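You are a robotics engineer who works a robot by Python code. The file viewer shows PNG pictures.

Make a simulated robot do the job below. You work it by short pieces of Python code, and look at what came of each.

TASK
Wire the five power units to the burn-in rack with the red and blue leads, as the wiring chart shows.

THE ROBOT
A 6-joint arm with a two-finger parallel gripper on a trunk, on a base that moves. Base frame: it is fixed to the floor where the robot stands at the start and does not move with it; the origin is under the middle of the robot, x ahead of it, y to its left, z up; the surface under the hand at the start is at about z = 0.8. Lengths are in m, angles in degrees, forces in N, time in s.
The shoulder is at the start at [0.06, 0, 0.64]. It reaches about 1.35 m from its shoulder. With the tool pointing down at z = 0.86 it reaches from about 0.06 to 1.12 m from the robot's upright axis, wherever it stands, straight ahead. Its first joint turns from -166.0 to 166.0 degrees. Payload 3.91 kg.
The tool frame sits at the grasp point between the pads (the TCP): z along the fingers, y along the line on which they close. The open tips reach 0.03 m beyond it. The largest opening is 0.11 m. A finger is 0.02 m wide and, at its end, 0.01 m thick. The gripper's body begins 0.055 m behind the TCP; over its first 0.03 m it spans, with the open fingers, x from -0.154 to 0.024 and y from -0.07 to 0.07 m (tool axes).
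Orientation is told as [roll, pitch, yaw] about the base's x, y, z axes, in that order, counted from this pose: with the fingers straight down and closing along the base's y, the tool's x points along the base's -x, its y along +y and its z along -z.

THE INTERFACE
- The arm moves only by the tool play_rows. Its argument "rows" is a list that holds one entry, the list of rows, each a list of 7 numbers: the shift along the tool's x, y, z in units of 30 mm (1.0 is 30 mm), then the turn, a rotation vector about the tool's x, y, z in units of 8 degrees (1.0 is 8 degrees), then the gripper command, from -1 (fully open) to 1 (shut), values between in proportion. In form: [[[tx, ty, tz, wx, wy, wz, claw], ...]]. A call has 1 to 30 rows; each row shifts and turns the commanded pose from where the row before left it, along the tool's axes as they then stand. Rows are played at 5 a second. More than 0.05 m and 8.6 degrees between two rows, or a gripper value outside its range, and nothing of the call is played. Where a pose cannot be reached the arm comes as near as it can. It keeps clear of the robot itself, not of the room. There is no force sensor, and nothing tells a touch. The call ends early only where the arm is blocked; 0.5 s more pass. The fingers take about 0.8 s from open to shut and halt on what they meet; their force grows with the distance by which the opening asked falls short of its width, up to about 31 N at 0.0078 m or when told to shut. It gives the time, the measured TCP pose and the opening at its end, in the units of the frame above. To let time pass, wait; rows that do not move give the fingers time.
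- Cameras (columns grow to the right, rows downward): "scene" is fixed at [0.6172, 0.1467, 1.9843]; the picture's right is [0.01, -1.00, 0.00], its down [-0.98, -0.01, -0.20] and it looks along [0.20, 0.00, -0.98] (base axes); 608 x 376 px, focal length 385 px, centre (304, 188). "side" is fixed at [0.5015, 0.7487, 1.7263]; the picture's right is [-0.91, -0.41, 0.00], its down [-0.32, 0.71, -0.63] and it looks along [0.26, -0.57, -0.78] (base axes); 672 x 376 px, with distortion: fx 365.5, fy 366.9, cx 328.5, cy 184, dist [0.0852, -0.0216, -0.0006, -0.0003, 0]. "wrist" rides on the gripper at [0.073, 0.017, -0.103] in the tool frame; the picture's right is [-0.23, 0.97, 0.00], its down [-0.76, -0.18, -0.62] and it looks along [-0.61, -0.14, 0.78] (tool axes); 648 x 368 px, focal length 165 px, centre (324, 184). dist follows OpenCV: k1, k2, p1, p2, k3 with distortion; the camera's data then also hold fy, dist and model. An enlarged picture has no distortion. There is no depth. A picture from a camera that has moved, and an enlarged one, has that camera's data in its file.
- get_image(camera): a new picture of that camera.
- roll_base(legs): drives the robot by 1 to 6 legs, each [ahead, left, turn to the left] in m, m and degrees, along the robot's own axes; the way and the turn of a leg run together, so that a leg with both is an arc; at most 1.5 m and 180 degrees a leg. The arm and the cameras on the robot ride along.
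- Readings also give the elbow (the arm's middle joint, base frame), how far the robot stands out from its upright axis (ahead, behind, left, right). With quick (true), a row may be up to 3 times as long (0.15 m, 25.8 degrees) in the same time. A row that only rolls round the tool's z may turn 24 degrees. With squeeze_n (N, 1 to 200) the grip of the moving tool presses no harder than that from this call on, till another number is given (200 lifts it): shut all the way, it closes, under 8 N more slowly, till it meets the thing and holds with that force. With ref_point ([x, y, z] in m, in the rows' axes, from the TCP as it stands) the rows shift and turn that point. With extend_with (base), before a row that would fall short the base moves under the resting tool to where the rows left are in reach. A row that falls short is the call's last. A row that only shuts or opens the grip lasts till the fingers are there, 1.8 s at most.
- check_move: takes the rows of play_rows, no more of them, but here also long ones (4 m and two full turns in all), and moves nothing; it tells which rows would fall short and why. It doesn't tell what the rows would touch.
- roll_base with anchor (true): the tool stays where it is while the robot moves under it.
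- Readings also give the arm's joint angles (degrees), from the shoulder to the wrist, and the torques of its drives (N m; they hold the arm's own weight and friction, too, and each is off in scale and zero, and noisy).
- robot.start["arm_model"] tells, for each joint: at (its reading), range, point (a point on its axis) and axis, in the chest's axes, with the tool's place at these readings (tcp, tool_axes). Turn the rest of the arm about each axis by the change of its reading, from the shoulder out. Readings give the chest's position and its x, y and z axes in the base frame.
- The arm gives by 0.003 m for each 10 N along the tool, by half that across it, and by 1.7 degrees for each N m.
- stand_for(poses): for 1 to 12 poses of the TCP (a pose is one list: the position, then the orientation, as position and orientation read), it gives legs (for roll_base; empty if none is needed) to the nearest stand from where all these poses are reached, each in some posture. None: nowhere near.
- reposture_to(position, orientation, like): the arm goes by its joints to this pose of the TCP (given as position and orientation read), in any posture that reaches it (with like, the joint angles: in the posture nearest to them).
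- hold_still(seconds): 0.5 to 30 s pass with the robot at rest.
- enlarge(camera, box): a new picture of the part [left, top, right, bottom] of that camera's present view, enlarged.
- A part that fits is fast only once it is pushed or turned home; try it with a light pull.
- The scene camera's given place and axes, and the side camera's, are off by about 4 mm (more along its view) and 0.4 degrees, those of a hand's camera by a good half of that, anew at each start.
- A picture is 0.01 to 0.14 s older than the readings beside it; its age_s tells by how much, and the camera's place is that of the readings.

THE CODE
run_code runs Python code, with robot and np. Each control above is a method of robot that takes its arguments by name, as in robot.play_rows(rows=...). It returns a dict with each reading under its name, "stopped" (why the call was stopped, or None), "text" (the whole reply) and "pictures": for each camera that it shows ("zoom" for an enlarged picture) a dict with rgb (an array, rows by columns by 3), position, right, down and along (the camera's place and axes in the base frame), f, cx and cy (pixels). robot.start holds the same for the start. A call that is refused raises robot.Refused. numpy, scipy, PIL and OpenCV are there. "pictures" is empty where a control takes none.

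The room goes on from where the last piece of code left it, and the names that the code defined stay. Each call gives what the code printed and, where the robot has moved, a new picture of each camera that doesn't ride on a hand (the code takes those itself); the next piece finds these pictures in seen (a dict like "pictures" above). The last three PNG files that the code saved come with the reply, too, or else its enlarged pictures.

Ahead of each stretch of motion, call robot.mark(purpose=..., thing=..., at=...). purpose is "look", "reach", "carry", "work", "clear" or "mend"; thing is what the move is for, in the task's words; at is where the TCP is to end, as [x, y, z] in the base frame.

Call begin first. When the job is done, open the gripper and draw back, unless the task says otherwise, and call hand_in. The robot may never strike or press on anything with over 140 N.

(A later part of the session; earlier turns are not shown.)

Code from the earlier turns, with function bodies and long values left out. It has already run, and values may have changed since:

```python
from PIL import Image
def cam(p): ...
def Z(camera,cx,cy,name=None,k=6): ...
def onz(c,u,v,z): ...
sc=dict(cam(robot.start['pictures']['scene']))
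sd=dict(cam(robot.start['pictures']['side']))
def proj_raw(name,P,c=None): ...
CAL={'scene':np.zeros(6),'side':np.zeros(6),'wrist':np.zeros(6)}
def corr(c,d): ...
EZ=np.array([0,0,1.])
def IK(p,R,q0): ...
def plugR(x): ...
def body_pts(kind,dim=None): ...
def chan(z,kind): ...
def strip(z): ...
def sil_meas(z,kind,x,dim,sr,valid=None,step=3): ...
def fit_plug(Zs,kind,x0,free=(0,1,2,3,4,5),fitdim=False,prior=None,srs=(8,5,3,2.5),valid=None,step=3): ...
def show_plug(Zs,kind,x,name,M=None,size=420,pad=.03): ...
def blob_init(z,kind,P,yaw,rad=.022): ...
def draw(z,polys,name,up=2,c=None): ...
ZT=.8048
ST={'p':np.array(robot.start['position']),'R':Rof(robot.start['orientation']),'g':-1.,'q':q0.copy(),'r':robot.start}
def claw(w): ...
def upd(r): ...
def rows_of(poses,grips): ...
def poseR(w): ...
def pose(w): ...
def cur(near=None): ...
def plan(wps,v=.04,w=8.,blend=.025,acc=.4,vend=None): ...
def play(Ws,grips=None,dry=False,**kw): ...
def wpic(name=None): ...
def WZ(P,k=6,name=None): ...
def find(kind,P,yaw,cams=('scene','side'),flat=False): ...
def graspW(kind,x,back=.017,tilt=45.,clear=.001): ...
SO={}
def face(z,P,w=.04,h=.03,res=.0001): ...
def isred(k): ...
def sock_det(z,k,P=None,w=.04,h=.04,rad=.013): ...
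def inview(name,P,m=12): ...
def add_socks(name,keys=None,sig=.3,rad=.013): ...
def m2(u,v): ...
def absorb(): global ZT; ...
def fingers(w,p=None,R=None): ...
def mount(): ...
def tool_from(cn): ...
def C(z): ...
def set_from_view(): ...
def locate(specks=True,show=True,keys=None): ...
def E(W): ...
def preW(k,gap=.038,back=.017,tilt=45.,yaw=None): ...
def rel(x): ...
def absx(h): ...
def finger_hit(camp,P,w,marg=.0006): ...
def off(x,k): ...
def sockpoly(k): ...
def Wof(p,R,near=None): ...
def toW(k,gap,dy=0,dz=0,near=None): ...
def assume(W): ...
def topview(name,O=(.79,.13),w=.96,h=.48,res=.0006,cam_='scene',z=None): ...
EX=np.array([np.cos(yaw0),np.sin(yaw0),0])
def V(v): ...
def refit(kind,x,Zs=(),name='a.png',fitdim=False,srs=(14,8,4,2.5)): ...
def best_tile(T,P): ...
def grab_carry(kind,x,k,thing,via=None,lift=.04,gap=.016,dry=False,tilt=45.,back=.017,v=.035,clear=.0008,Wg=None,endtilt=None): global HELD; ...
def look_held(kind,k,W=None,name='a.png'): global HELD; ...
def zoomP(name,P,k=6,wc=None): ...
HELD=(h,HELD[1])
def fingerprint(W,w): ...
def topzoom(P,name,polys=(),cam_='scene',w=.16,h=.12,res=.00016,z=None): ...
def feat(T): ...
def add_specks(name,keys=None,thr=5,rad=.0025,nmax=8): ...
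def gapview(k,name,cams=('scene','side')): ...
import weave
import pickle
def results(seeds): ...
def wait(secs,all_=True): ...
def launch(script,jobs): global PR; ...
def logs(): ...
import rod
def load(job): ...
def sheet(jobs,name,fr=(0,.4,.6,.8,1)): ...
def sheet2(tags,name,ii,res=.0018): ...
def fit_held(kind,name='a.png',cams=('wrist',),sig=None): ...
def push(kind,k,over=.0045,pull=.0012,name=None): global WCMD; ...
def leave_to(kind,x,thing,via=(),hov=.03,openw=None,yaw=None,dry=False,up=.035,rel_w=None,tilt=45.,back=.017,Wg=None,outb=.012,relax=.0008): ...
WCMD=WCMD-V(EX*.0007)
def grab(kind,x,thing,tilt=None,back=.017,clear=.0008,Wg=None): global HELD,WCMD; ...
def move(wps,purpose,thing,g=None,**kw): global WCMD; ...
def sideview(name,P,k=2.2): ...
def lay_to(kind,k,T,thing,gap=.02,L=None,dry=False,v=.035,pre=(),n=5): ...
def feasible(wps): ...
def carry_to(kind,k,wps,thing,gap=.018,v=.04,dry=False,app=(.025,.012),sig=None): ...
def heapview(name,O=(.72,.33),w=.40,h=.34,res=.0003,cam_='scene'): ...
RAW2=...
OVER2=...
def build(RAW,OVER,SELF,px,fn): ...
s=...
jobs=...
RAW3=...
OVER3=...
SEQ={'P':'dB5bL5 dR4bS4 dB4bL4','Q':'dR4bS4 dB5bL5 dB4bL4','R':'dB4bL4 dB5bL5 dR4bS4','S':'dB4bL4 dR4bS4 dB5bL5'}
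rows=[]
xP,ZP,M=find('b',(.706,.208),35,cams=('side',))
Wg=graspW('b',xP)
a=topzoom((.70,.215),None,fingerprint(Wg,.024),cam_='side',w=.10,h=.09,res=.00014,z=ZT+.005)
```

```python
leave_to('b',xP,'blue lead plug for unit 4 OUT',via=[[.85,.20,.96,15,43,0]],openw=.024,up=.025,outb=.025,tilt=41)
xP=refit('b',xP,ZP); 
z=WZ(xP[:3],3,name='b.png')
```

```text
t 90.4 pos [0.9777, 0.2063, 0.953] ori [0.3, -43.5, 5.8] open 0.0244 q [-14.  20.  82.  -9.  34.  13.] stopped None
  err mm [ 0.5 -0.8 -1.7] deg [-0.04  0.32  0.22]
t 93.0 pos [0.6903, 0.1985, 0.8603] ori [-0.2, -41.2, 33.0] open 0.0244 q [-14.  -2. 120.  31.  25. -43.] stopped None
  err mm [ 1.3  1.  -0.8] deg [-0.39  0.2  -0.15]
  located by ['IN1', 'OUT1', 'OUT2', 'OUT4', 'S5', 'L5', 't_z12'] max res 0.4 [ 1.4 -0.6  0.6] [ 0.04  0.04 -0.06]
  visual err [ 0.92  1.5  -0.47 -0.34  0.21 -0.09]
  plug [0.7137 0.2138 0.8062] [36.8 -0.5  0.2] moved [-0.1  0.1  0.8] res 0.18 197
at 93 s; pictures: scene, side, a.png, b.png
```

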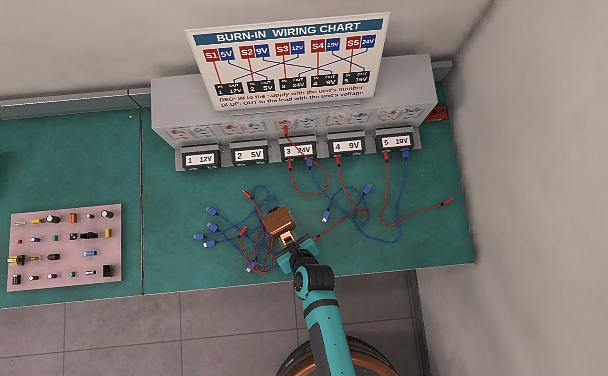

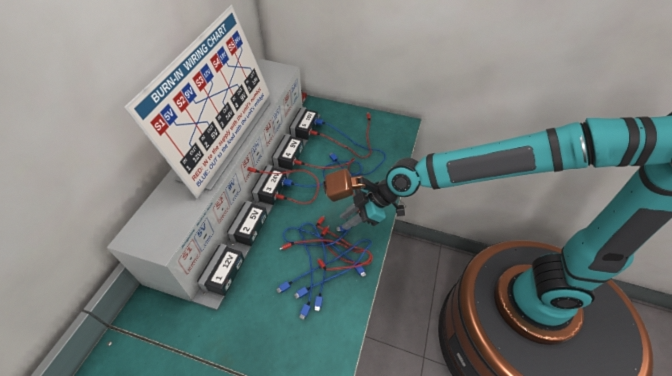

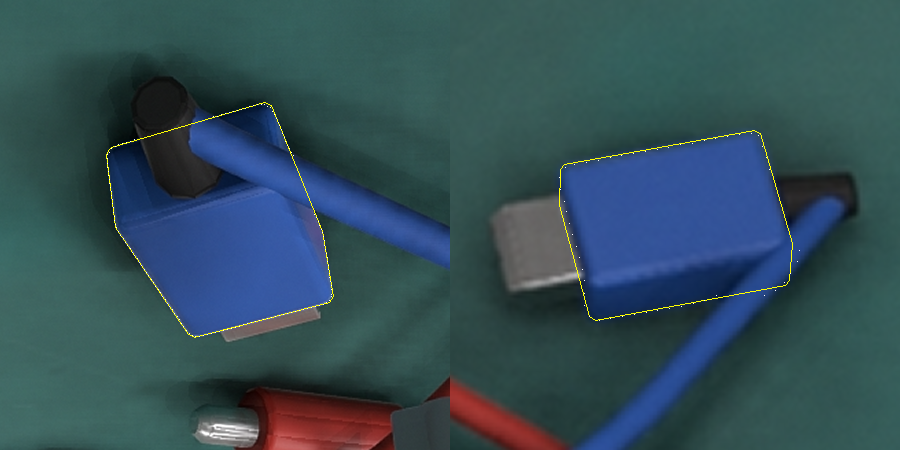

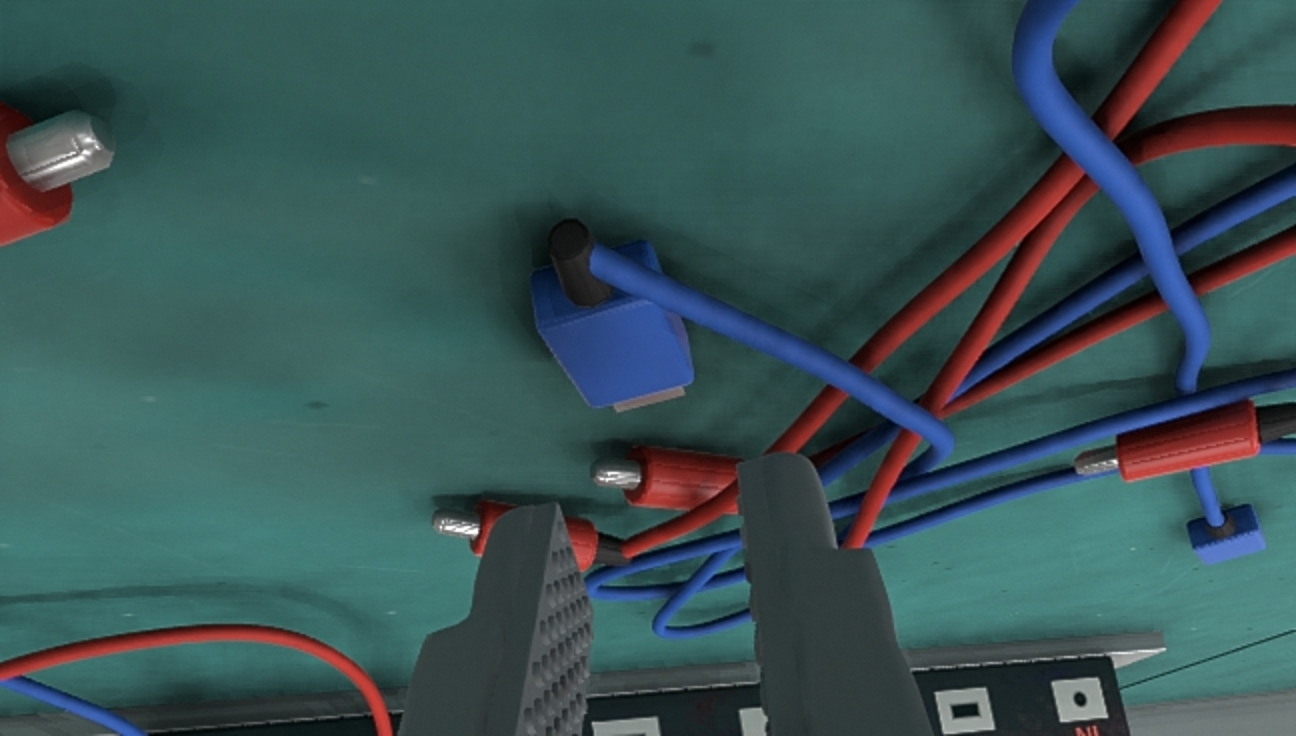

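```python
Wg=graspW('b',xP,clear=.0025,back=.0165)
move([Wg],'reach','blue lead plug for unit 4 OUT',v=.015)
locate(); print(E(Wg))
xP=refit('b',xP,(),name=None); z=WZ(xP[:3],5,name='a.png')
```

```text
t 94.1 pos [0.6889, 0.1941, 0.8318] ori [0.3, -45.2, 36.9] open 0.0244 q [-12.  -1. 124.  51.  23. -67.] stopped None
  err mm [-0.3 -1.1  0.2] deg [0.29 0.2  0.21]
  located by ['IN1', 'IN2', 'OUT2', 'OUT4', 'S5', 'L5', 't_z12'] max res 0.2 [ 1.  -0.7 -1. ] [-0.03 -0.02 -0.01]
[-0.01 -1.01  0.53 -0.01  0.18  0.07]
  plug [0.7127 0.2133 0.8085] [38.4 -6.   0. ] moved [-1.1 -0.5  2.4] res 0.11 135
at 94 s; pictures: scene, side, a.png
```

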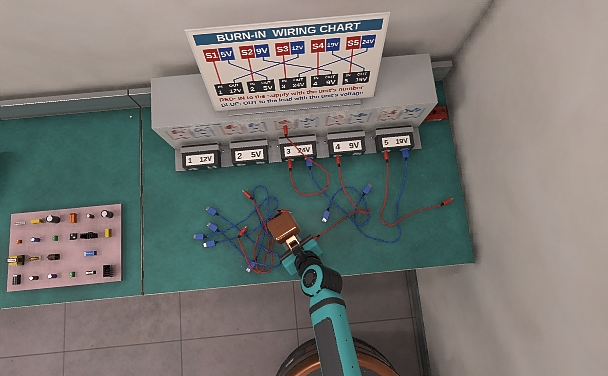

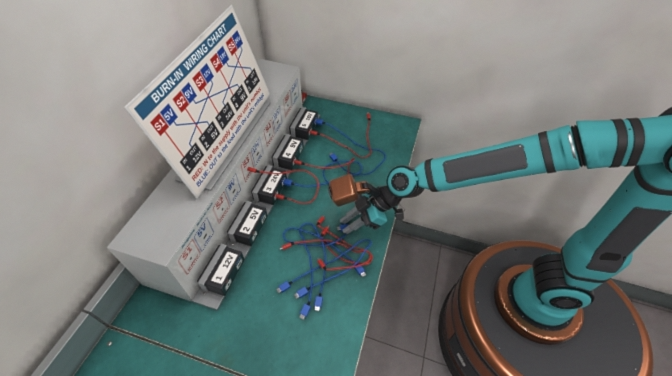

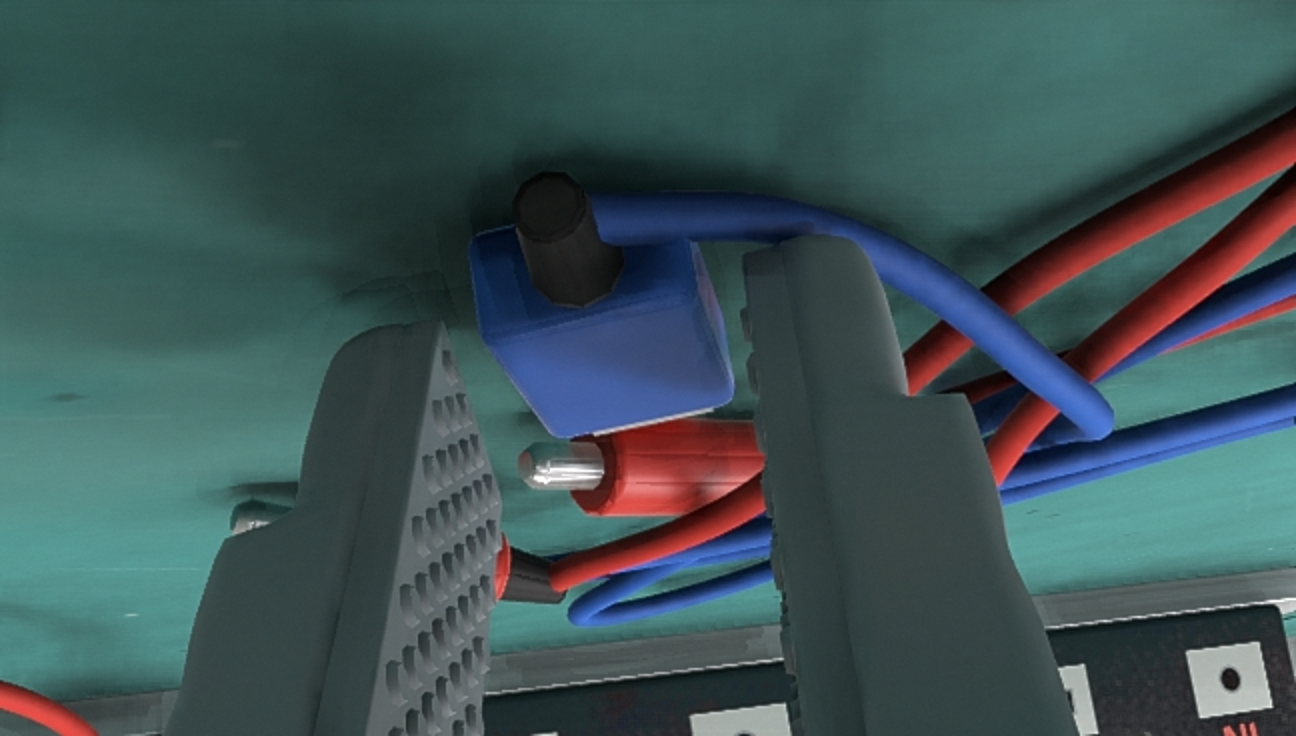

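```python
Wg=graspW('b',xP,clear=.003,back=.0175,tilt=47)
if grab('b',xP,'blue lead plug for unit 4 OUT',Wg=Wg):
    wps=[Wg+V([0.003,0.003,.05]),[.75,.27,1.10,25,55,0],[.75,.28,1.45,20,72,0]]
    play(plan(wps,v=.03),dry=True)
    move(wps,'carry','draw blue lead out of the heap',v=.03)
sideview('a.png',[.74,.29,.92])
```

```text
t 95.3 pos [0.688, 0.1937, 0.831] ori [0.7, -46.9, 38.1] open 0.017 q [-11.  -1. 124.  58.  24. -75.] stopped None
  err mm [ 0.6  0.8 -0.7] deg [ 0.19 -0.1   0.48]
24 rows; qmin [-23.  -5.  60.  -4.  24. -72.] qmax [-11.   2. 123.  55.  46.   4.] max step [1. 1. 4. 5. 2. 7.]
every row is in reach
t 101.2 pos [0.7306, 0.2706, 1.4618] ori [0.1, -71.7, 20.0] open 0.0165 q [-23.   2.  61.  -4.  46.   3.] stopped None
  err mm [ 2.4 -1.4 -2.8] deg [ 0.09 -0.3   0.03]
at 101 s; pictures: scene, side, a.png
```

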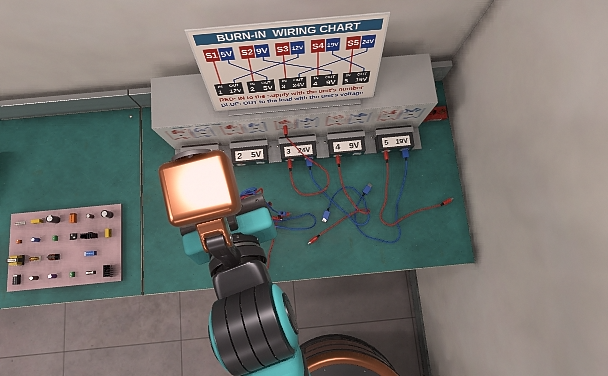

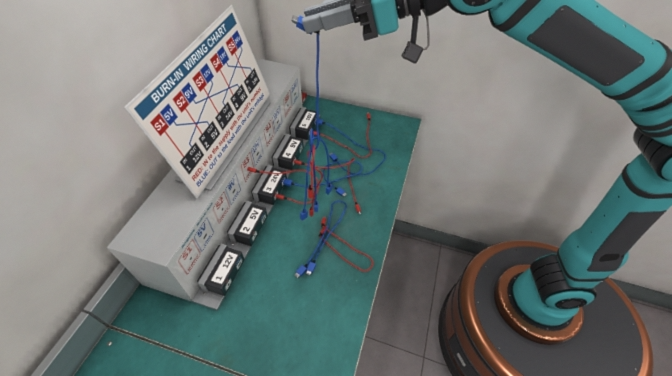

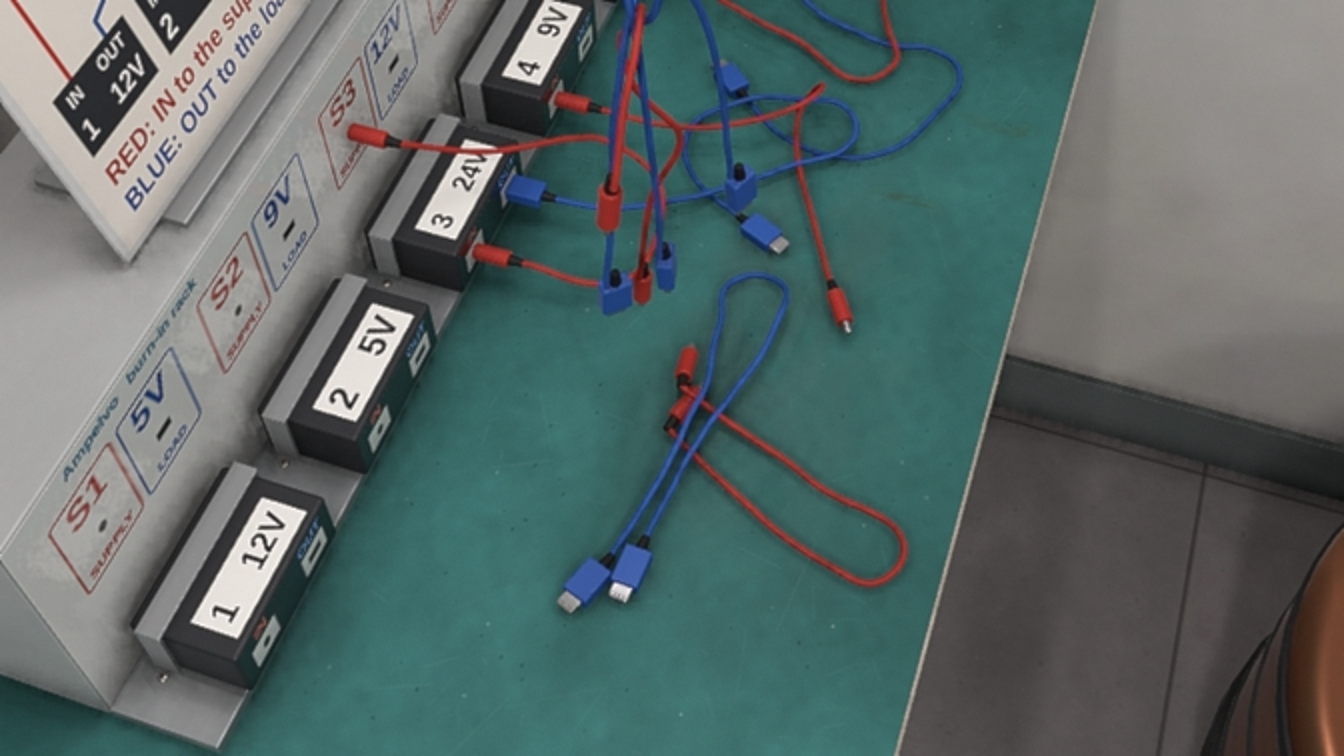

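```python
z=Z('side',318,150,'a.png',k=2.6); z=Z('side',316,135,'b.png',k=6)
wpic('c.png');
```

```text
at 106 s; pictures: a.png, b.png, c.png
```

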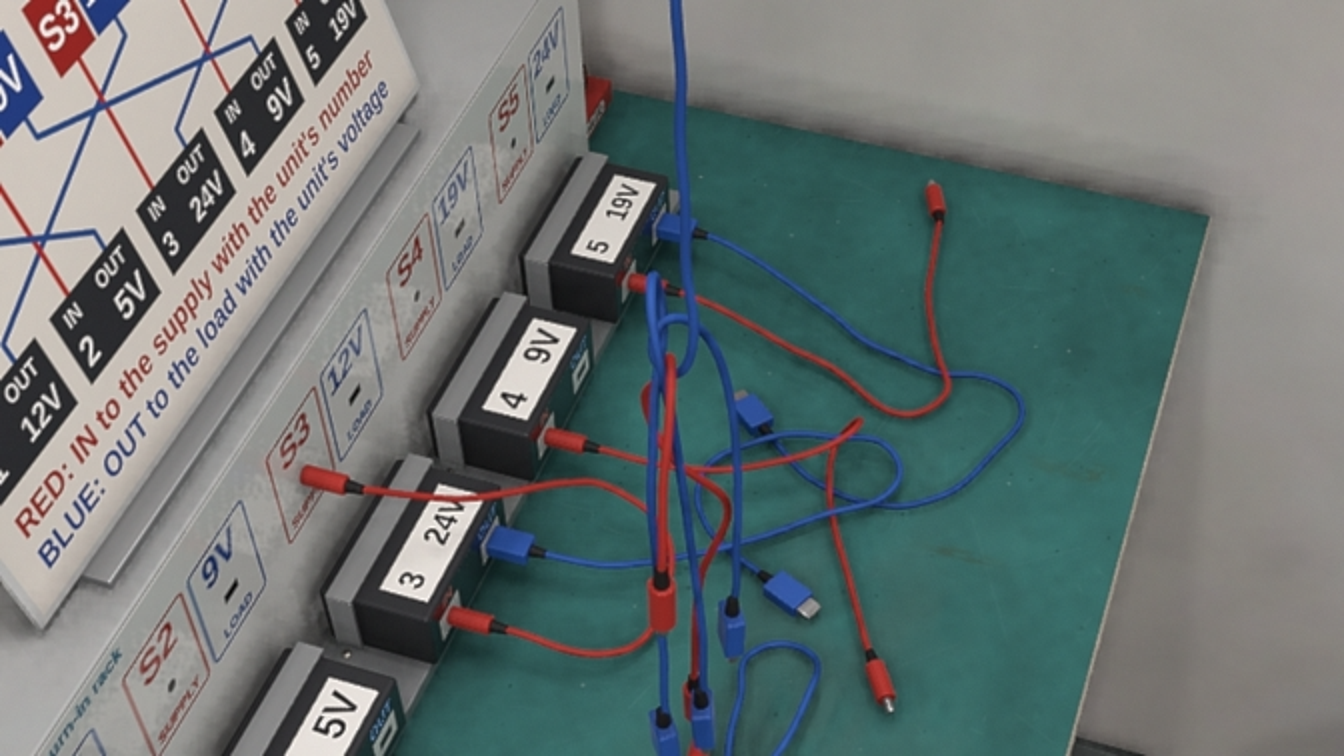

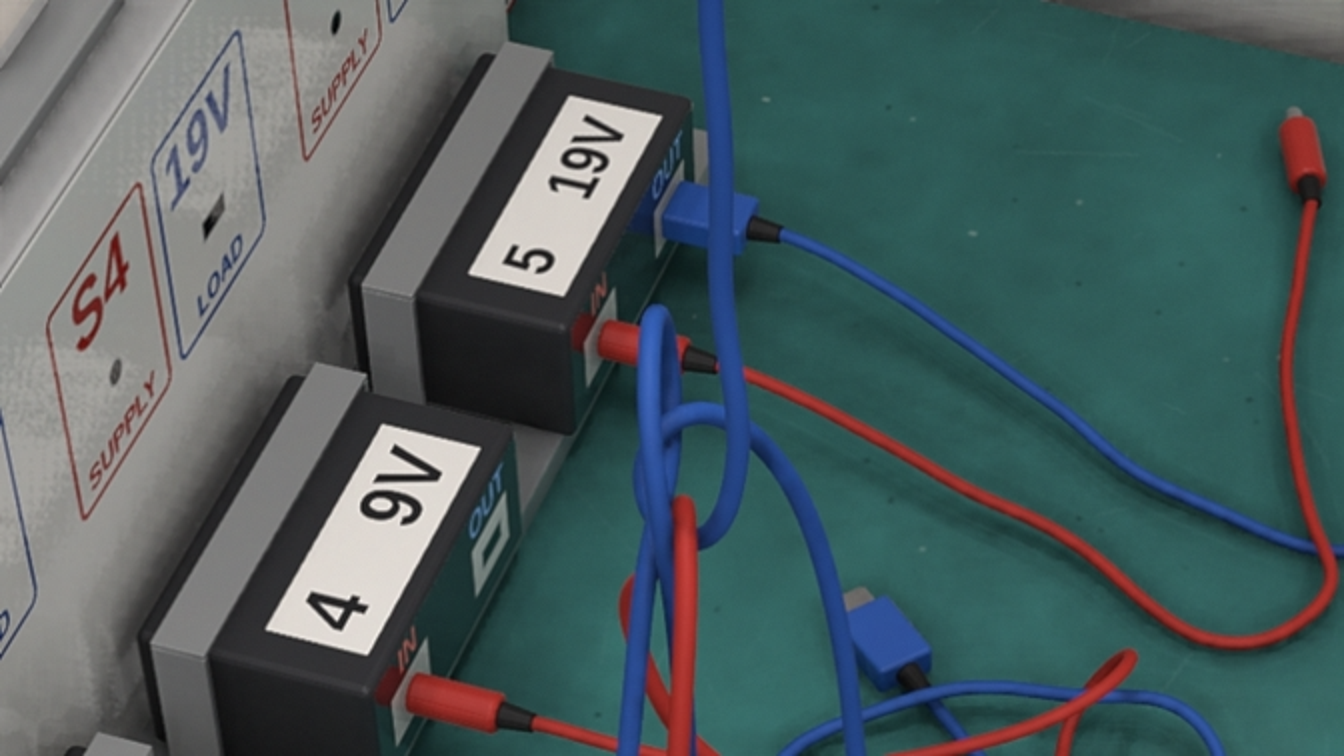

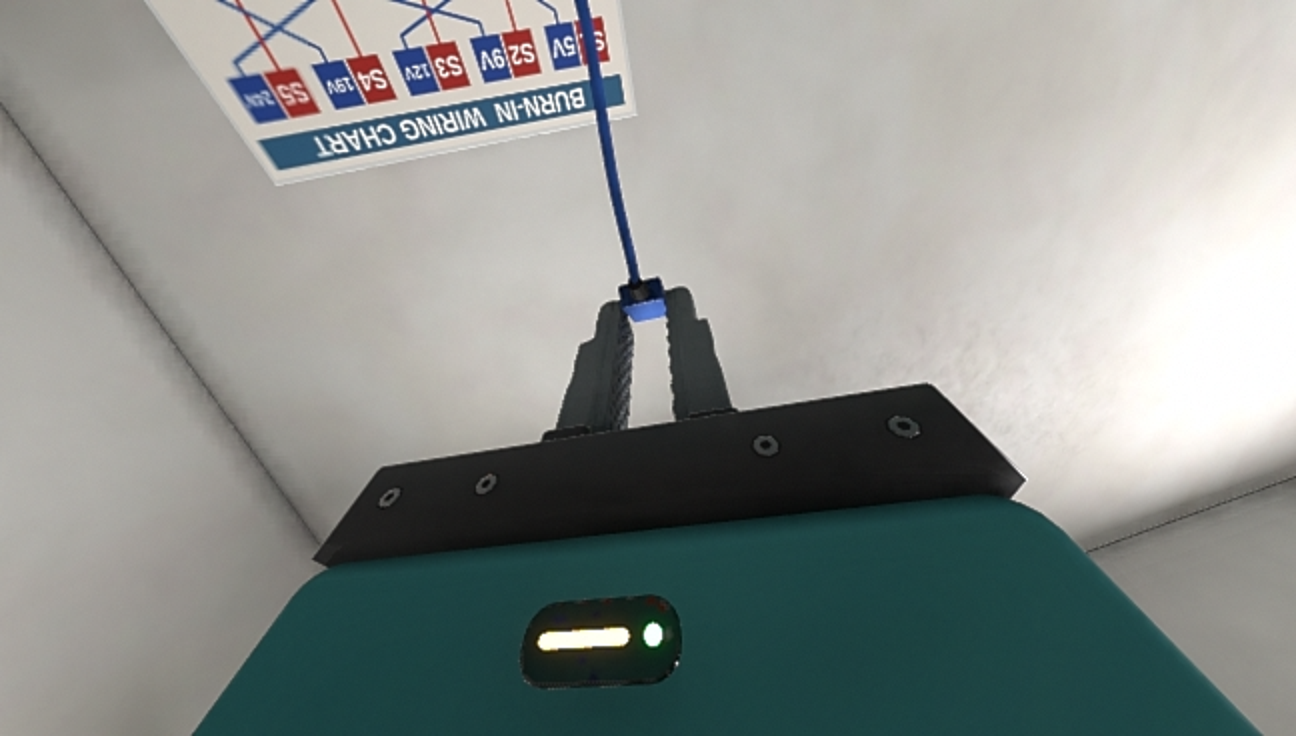

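```python
set_from_view(); x=fit_held('b','a.png'); print(np.degrees(x[3:]),cur())
boot=x[:3]-plugR(x)[:,0]*.035; print('boot',boot)
for z_ in(1.25,1.2,1.15,1.1,1.05,1.0,.95,.9): print(z_,np.round(proj_raw('side',[boot[0],boot[1],z_],{**sd,**corr(sd,CAL['side'])})))
c=corr(sc,CAL['scene']); print([onz(c,u,v,ZT+.005).round(3) for u,v in((121,205),(121,281),(108,214),(108,271),(143,295),(141,120))])
Z('side',318,190,'b.png',k=4); print(cam(Z('side',318,190,k=4)))
```

```text
held: tool pos [-3.73  0.14 40.05] shift [ 1.5 -0.2  0.5] ypr [ 15.11 -27.29  -0.72] res 0.1 108
[ 21.1591 -27.2946  -0.7216] [ 0.7529  0.2797  1.4474 20.1555 71.6936  0.0913]
boot [0.7389 0.2741 1.437 ]
1.25 [320. 126.]
1.2 [321. 144.]
1.15 [321. 161.]
1.1 [322. 176.]
1.05 [322. 190.]
1.0 [322. 202.]
0.95 [323. 214.]
0.9 [323. 224.]
[array([0.792, 0.722, 0.806]), array([0.564, 0.697, 0.806]), array([0.764, 0.759, 0.806]), array([0.592, 0.74 , 0.806]), array([0.524, 0.628, 0.806]), array([1.071, 0.686, 0.806])]
{'position': array([0.5015, 0.7487, 1.7263]), 'right': array([-0.9101, -0.4144,  0.    ]), 'down': array([-0.323 ,  0.7094, -0.6265]), 'along': array([ 0.2596, -0.5701, -0.7795]), 'f': 1468.9, 'cx': 377.6, 'cy': 164.7, 'age_s': 0.035}
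at 107 s; pictures: a.png, b.png
```

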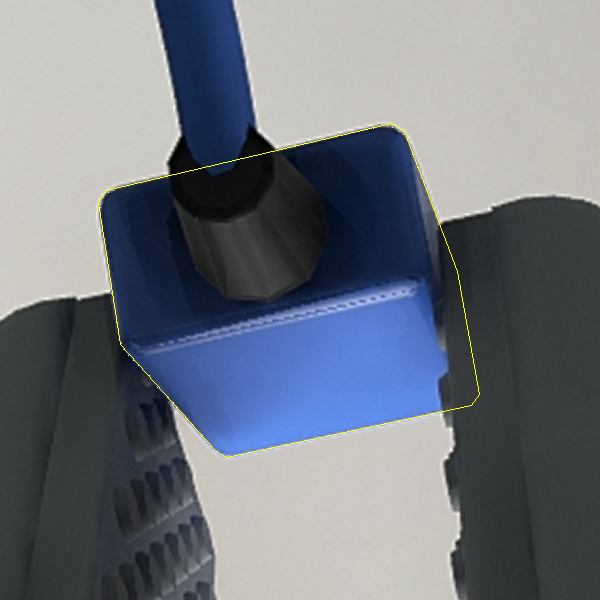

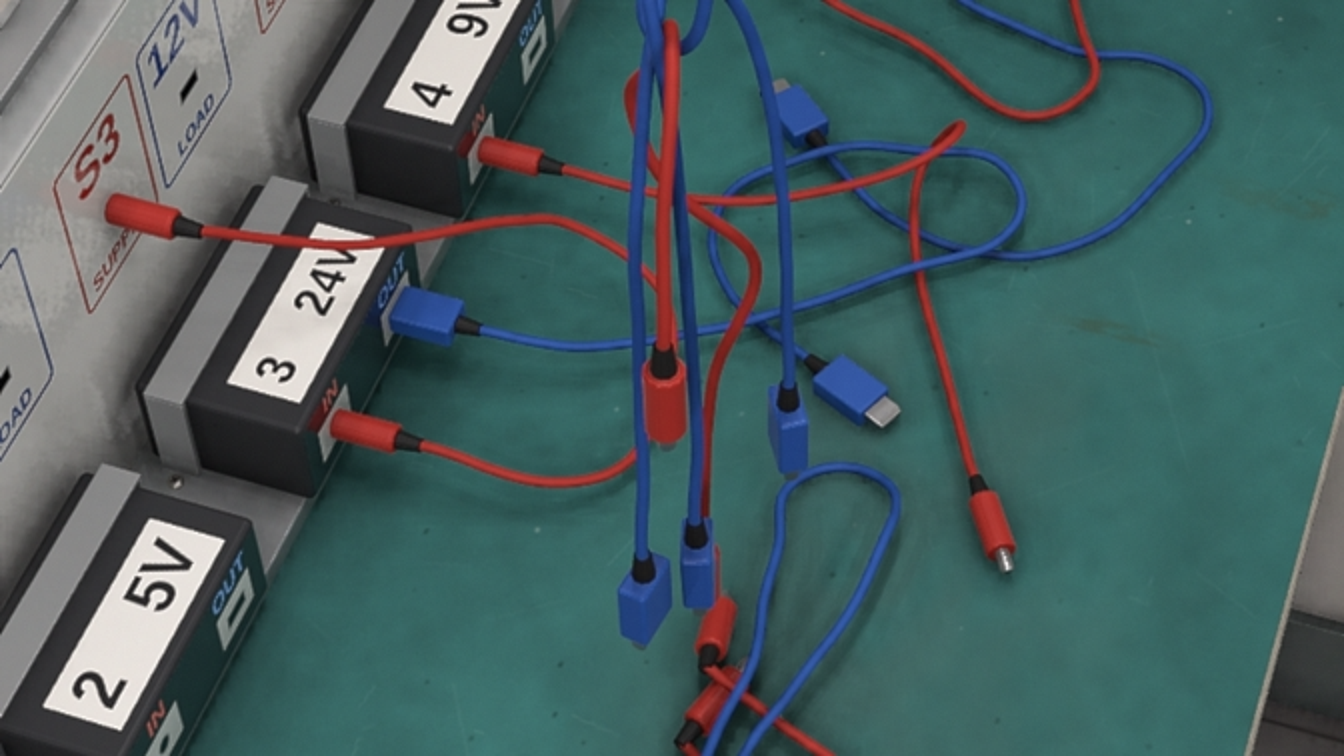

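```python
import inspect
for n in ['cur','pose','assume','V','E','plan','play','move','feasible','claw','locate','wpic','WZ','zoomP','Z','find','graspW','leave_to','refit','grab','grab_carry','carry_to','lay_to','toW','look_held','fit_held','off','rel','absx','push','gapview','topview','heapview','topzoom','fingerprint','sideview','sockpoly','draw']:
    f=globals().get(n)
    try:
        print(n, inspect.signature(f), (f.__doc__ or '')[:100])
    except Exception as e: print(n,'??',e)
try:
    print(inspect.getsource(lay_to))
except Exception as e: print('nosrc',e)
print(cur(),WCMD,HELD,x)
print({k:np.round(v,4) for k,v in SO.items()})
```

```text
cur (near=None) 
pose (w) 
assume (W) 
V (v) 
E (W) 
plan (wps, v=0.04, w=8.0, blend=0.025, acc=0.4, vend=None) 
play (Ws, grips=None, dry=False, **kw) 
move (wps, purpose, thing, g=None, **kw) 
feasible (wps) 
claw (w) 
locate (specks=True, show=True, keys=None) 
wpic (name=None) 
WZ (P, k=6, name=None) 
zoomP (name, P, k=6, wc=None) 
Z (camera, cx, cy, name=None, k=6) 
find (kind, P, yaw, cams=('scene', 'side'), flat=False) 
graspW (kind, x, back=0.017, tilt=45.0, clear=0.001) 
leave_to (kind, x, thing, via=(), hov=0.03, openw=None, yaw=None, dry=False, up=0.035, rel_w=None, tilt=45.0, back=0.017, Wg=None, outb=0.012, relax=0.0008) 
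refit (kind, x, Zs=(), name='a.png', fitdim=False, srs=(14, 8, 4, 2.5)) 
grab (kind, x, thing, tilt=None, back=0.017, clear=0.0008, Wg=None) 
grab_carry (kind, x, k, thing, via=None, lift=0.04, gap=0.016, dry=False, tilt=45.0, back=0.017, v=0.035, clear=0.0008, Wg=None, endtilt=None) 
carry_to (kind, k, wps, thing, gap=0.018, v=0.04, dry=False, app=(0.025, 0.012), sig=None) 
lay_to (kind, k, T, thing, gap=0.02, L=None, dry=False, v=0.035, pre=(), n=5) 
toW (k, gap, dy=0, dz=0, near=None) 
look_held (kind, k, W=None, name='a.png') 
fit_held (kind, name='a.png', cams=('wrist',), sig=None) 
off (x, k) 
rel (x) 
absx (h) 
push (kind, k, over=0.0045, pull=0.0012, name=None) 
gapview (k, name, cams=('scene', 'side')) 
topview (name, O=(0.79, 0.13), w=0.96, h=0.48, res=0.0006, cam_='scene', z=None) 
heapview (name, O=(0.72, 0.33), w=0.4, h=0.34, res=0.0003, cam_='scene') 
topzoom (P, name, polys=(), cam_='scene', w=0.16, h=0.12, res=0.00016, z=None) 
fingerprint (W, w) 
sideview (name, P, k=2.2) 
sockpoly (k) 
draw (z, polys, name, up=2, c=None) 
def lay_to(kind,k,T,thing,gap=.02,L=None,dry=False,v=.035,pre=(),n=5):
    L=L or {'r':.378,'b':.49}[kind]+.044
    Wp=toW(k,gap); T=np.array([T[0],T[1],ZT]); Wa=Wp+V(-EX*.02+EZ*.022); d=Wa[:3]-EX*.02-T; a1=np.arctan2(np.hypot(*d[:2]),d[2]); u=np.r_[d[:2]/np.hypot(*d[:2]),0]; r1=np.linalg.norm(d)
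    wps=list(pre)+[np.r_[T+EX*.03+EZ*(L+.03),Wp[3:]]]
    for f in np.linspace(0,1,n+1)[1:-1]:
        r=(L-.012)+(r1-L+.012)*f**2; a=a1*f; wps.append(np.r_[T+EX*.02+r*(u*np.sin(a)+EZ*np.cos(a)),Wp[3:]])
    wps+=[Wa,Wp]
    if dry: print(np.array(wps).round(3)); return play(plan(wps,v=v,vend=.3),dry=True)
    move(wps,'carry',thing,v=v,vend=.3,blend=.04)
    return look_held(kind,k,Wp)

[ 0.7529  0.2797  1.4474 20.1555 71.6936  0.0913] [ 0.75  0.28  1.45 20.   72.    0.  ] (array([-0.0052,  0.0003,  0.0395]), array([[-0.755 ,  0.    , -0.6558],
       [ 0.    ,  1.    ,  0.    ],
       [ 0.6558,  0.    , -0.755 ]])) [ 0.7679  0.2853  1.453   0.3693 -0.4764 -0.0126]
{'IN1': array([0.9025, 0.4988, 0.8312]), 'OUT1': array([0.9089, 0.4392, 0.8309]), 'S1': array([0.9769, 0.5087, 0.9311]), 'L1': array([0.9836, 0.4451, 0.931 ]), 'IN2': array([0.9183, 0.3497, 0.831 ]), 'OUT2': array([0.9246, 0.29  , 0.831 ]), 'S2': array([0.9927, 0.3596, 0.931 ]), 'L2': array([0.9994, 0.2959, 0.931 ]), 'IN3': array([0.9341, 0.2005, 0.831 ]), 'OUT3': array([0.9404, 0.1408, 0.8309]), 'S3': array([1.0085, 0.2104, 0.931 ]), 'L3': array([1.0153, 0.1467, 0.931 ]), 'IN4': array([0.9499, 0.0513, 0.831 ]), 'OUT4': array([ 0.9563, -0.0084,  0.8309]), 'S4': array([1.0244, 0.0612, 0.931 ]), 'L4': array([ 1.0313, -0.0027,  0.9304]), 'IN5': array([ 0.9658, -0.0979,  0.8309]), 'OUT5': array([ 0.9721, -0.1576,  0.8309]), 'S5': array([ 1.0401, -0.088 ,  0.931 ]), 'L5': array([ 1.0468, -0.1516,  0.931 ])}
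at 107 s; pictures: none, as the robot has not moved
```

```python
from PIL import Image
a=robot.get_image(camera='scene')['pictures']['scene']['rgb']; b=robot.get_image(camera='side')['pictures']['side']['rgb']
Image.fromarray(a).resize((1216,752),Image.LANCZOS).save('a.png'); Image.fromarray(b).resize((1344,752),Image.LANCZOS).save('b.png')
```

```text
at 107 s; pictures: a.png, b.png
```

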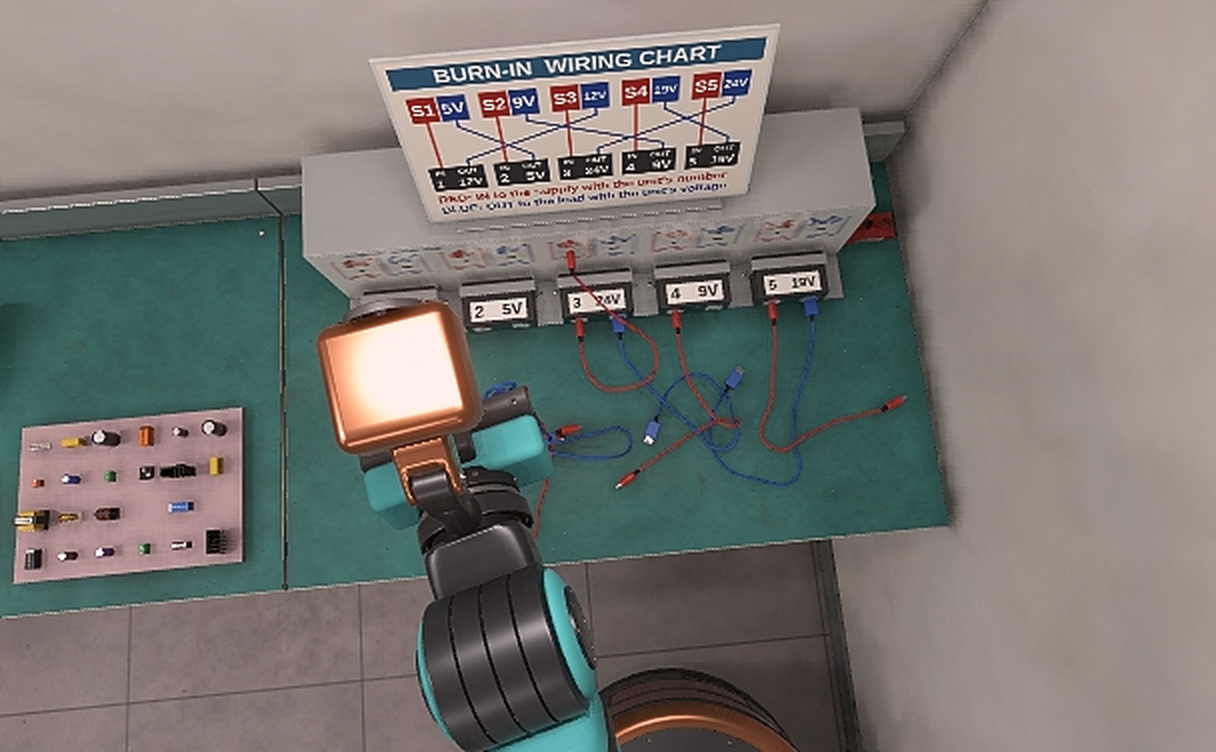

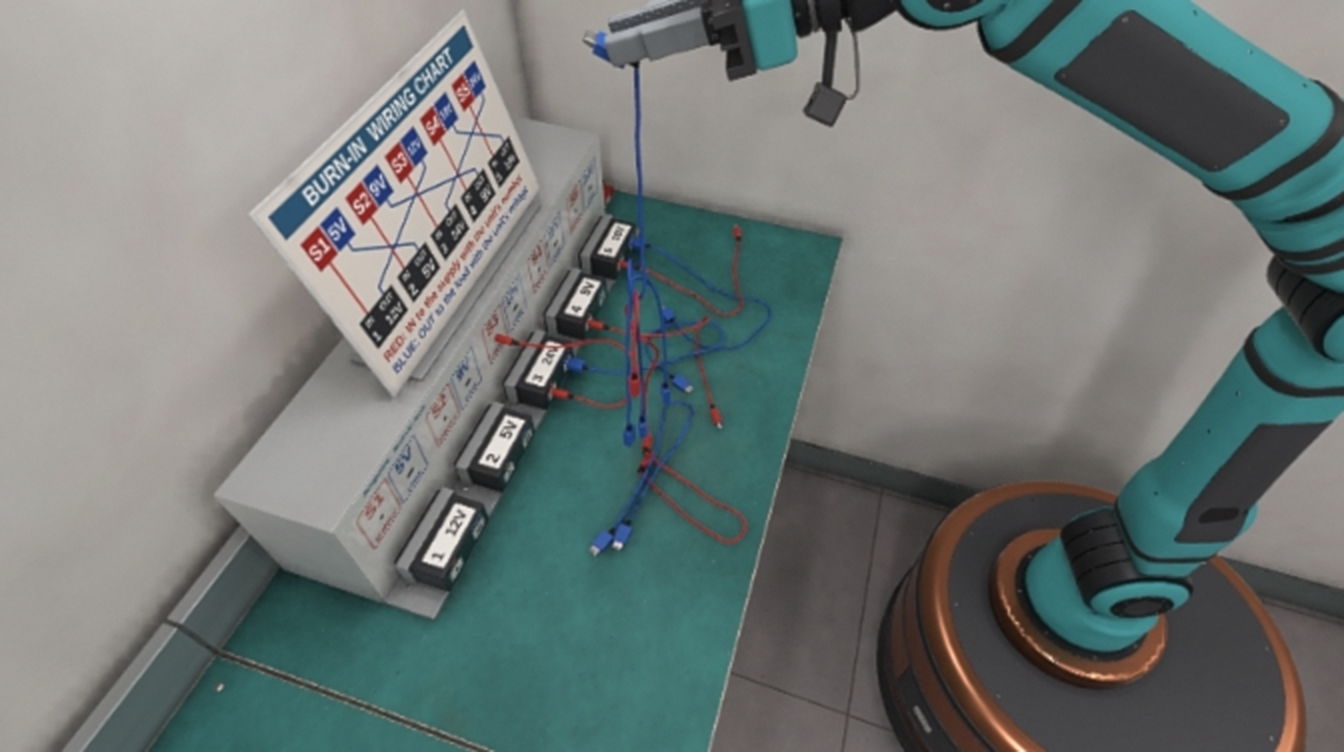

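```python
HELD=rel(x)
print(HELD, toW('OUT1',.02))
Z('side',322,150,'a.png',k=6); Z('side',322,195,'b.png',k=6)
wpic(); WZ([.739,.274,1.2],k=4,name='c.png')
```

```text
(array([-0.0037,  0.0001,  0.04  ]), array([[-0.7144,  0.0158, -0.6995],
       [ 0.0163,  0.9998,  0.006 ],
       [ 0.6995, -0.0071, -0.7146]])) [ 0.8723  0.4354  0.8333  5.1172 44.3911  0.3424]
at 107 s; pictures: a.png, b.png, c.png
```

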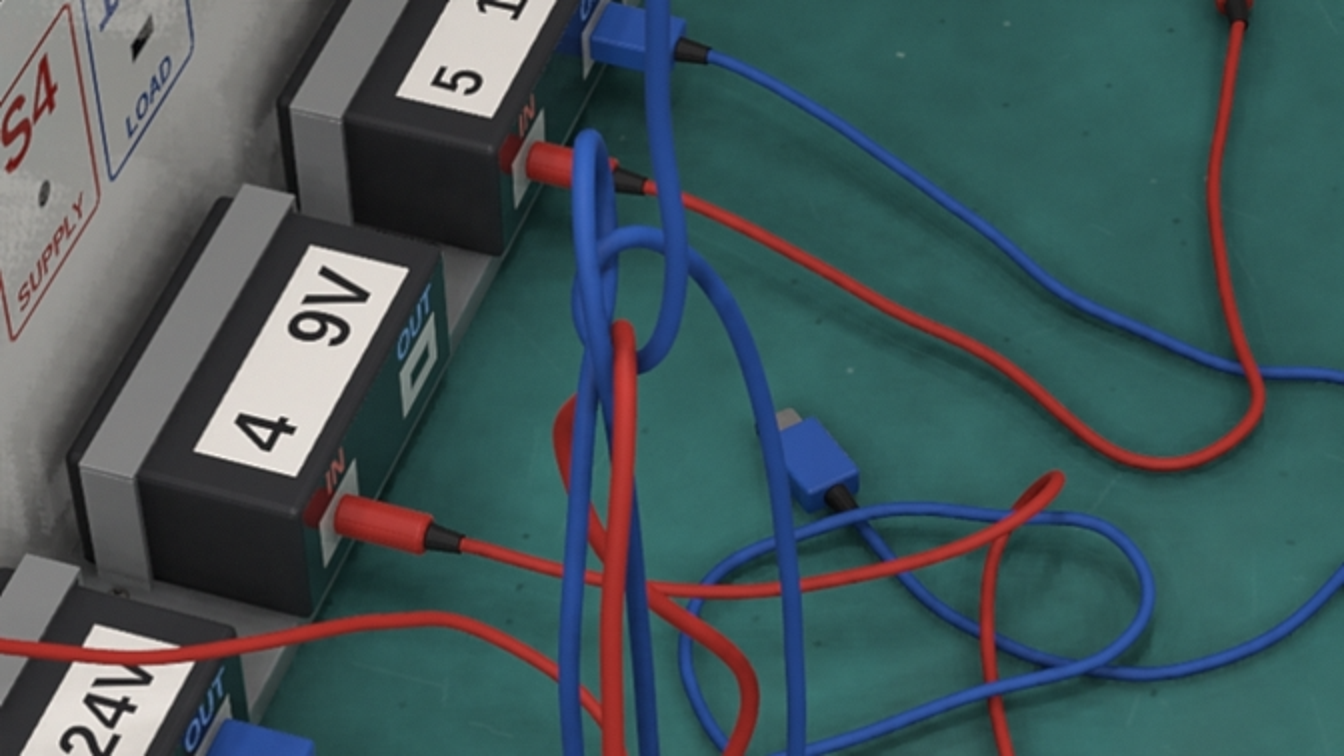

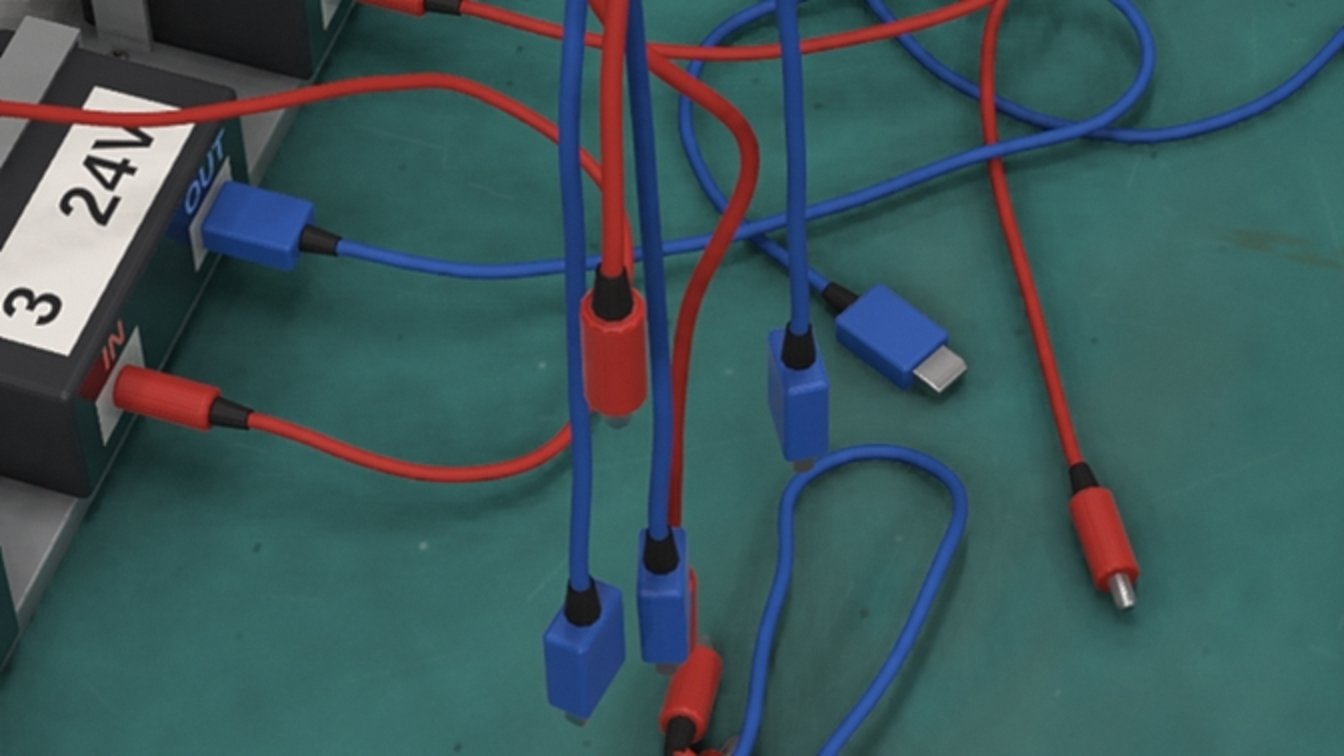

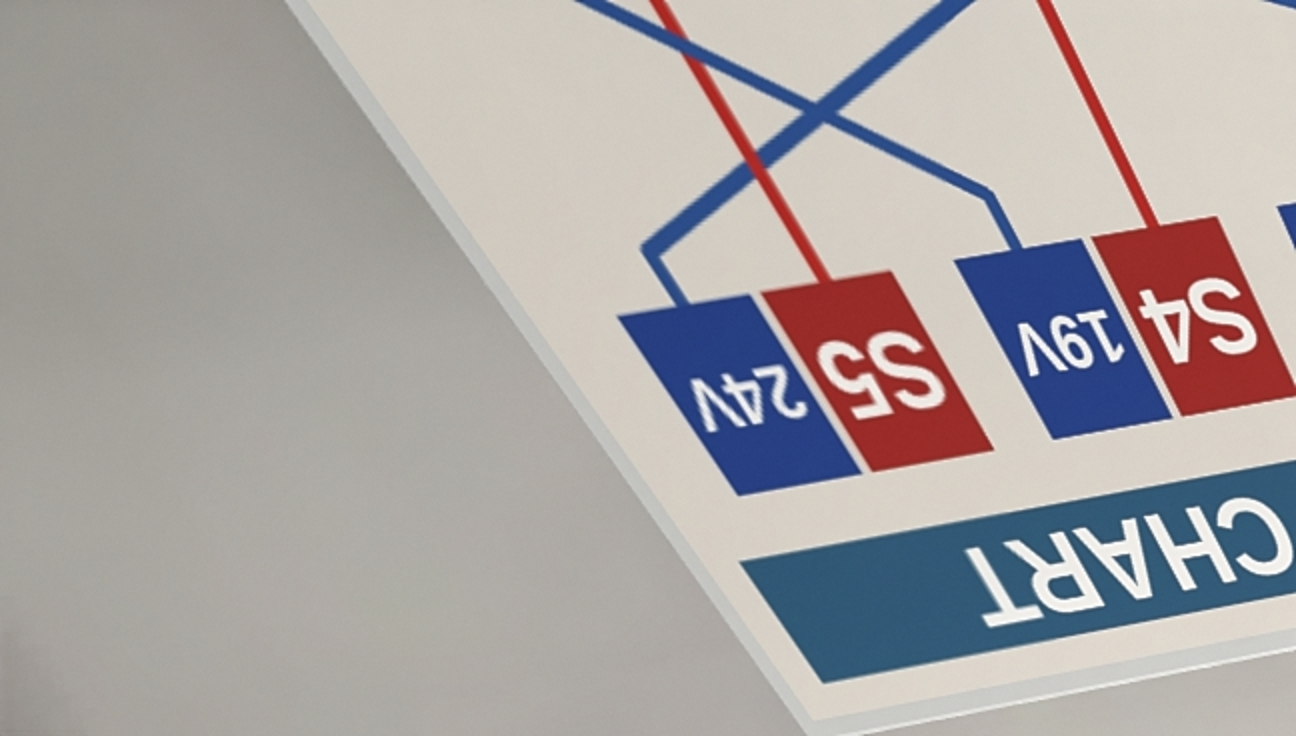

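```python
h,Rh=HELD; f=Rh[:,0].copy(); f[1]=0; f/=np.linalg.norm(f); yv=np.array([0,1.,0]); HELD=(h,np.c_[f,yv,np.cross(f,yv)])
Wp=toW('OUT1',.02); print(Wp)
W1=np.array([.625,.60,1.325,30,64,0])
lay=[[.627,.598,1.295,29,63,0],[.675,.517,1.18,22,55,0],[.795,.50,1.035,12,47,0],[.848,.485,.93,7,45,0],Wp+V(-EX*.02+EZ*.025),Wp]
print(feasible([W1]+lay))
assume(WCMD)
play(plan([W1]+lay,v=.03),dry=True)
```

```text
[ 0.8723  0.4352  0.8333  6.051  44.3967  0.    ]
True
34 rows; qmin [-52.   1.  61. -37.  31.   5.] qmax [-24.  21.  92.  -5.  48.  53.] max step [3. 2. 4. 2. 2. 2.]
at 107 s; pictures: scene, side
```

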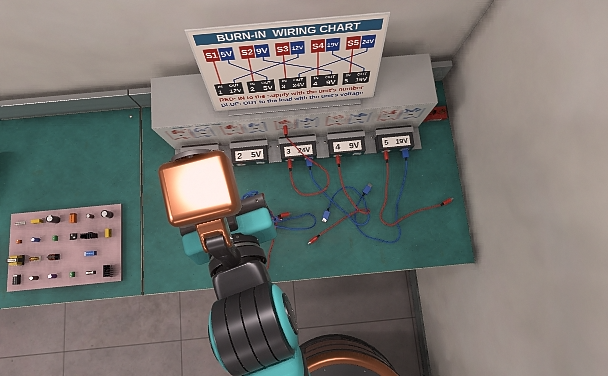

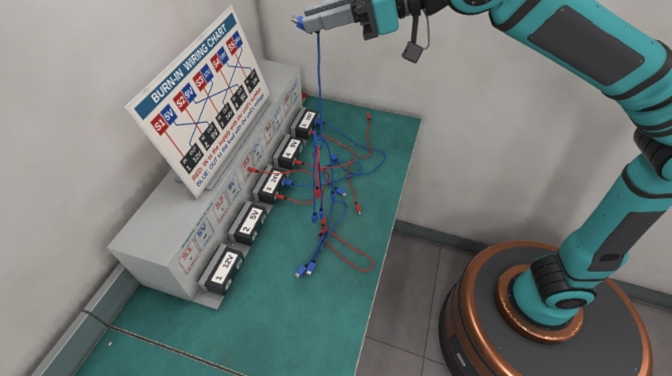

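```python
assume(WCMD)
robot.mark(purpose='carry',thing='blue lead to unit 1 OUT, laying out the leads that hang in it',at=[float(u) for u in pose(Wp)[0]])
A=plan([W1],v=.035,acc=1/7.)
keep=dict(ST); assume(A[-1]); B=plan(lay,v=.03,acc=.3,vend=.3,blend=.04); ST.update(keep)
print(len(A),len(B))
play(A,1.); assume(A[-1]); play(B,1.); WCMD=B[-1]
x=look_held('b','OUT1',Wp)
sideview('b.png',[.72,.48,.82],k=2.5)
heapview('c.png',O=(.72,.45),w=.5,h=.4,res=.0004)
```

```text
17 23
t 110.9 pos [0.6081, 0.589, 1.3433] ori [0.4, -63.7, 29.9] open 0.0165 q [-52.   7.  65. -26.  49.  28.] stopped None
  err mm [ 1.1 -0.4  0.6] deg [ 0.26 -0.3   0.18]
t 116.0 pos [0.8565, 0.4347, 0.8539] ori [0.1, -44.1, 6.3] open 0.0165 q [-33.  21.  93. -37.  31.  53.] stopped None
  err mm [-2.1  1.1 -3.1] deg [ 0.32 -0.3   0.07]
  located by ['IN1', 'IN2', 'OUT2', 'S4', 'L4', 'S5', 'L5'] max res 2.1 [0.1 0.5 0.1] [-0.01 -0.04 -0.02]
  visual err [-1.9   1.46 -2.82  0.1  -0.3   0.04]
  held: tool pos [-3.53  0.23 39.6 ] shift [ 0.2  0.1 -0.4] ypr [ 1.15  0.03 -0.1 ] res 0.1 95
  offset from OUT1 [-22.2    1.77  -2.73]
at 116 s; pictures: scene, side, a.png, b.png, c.png
```

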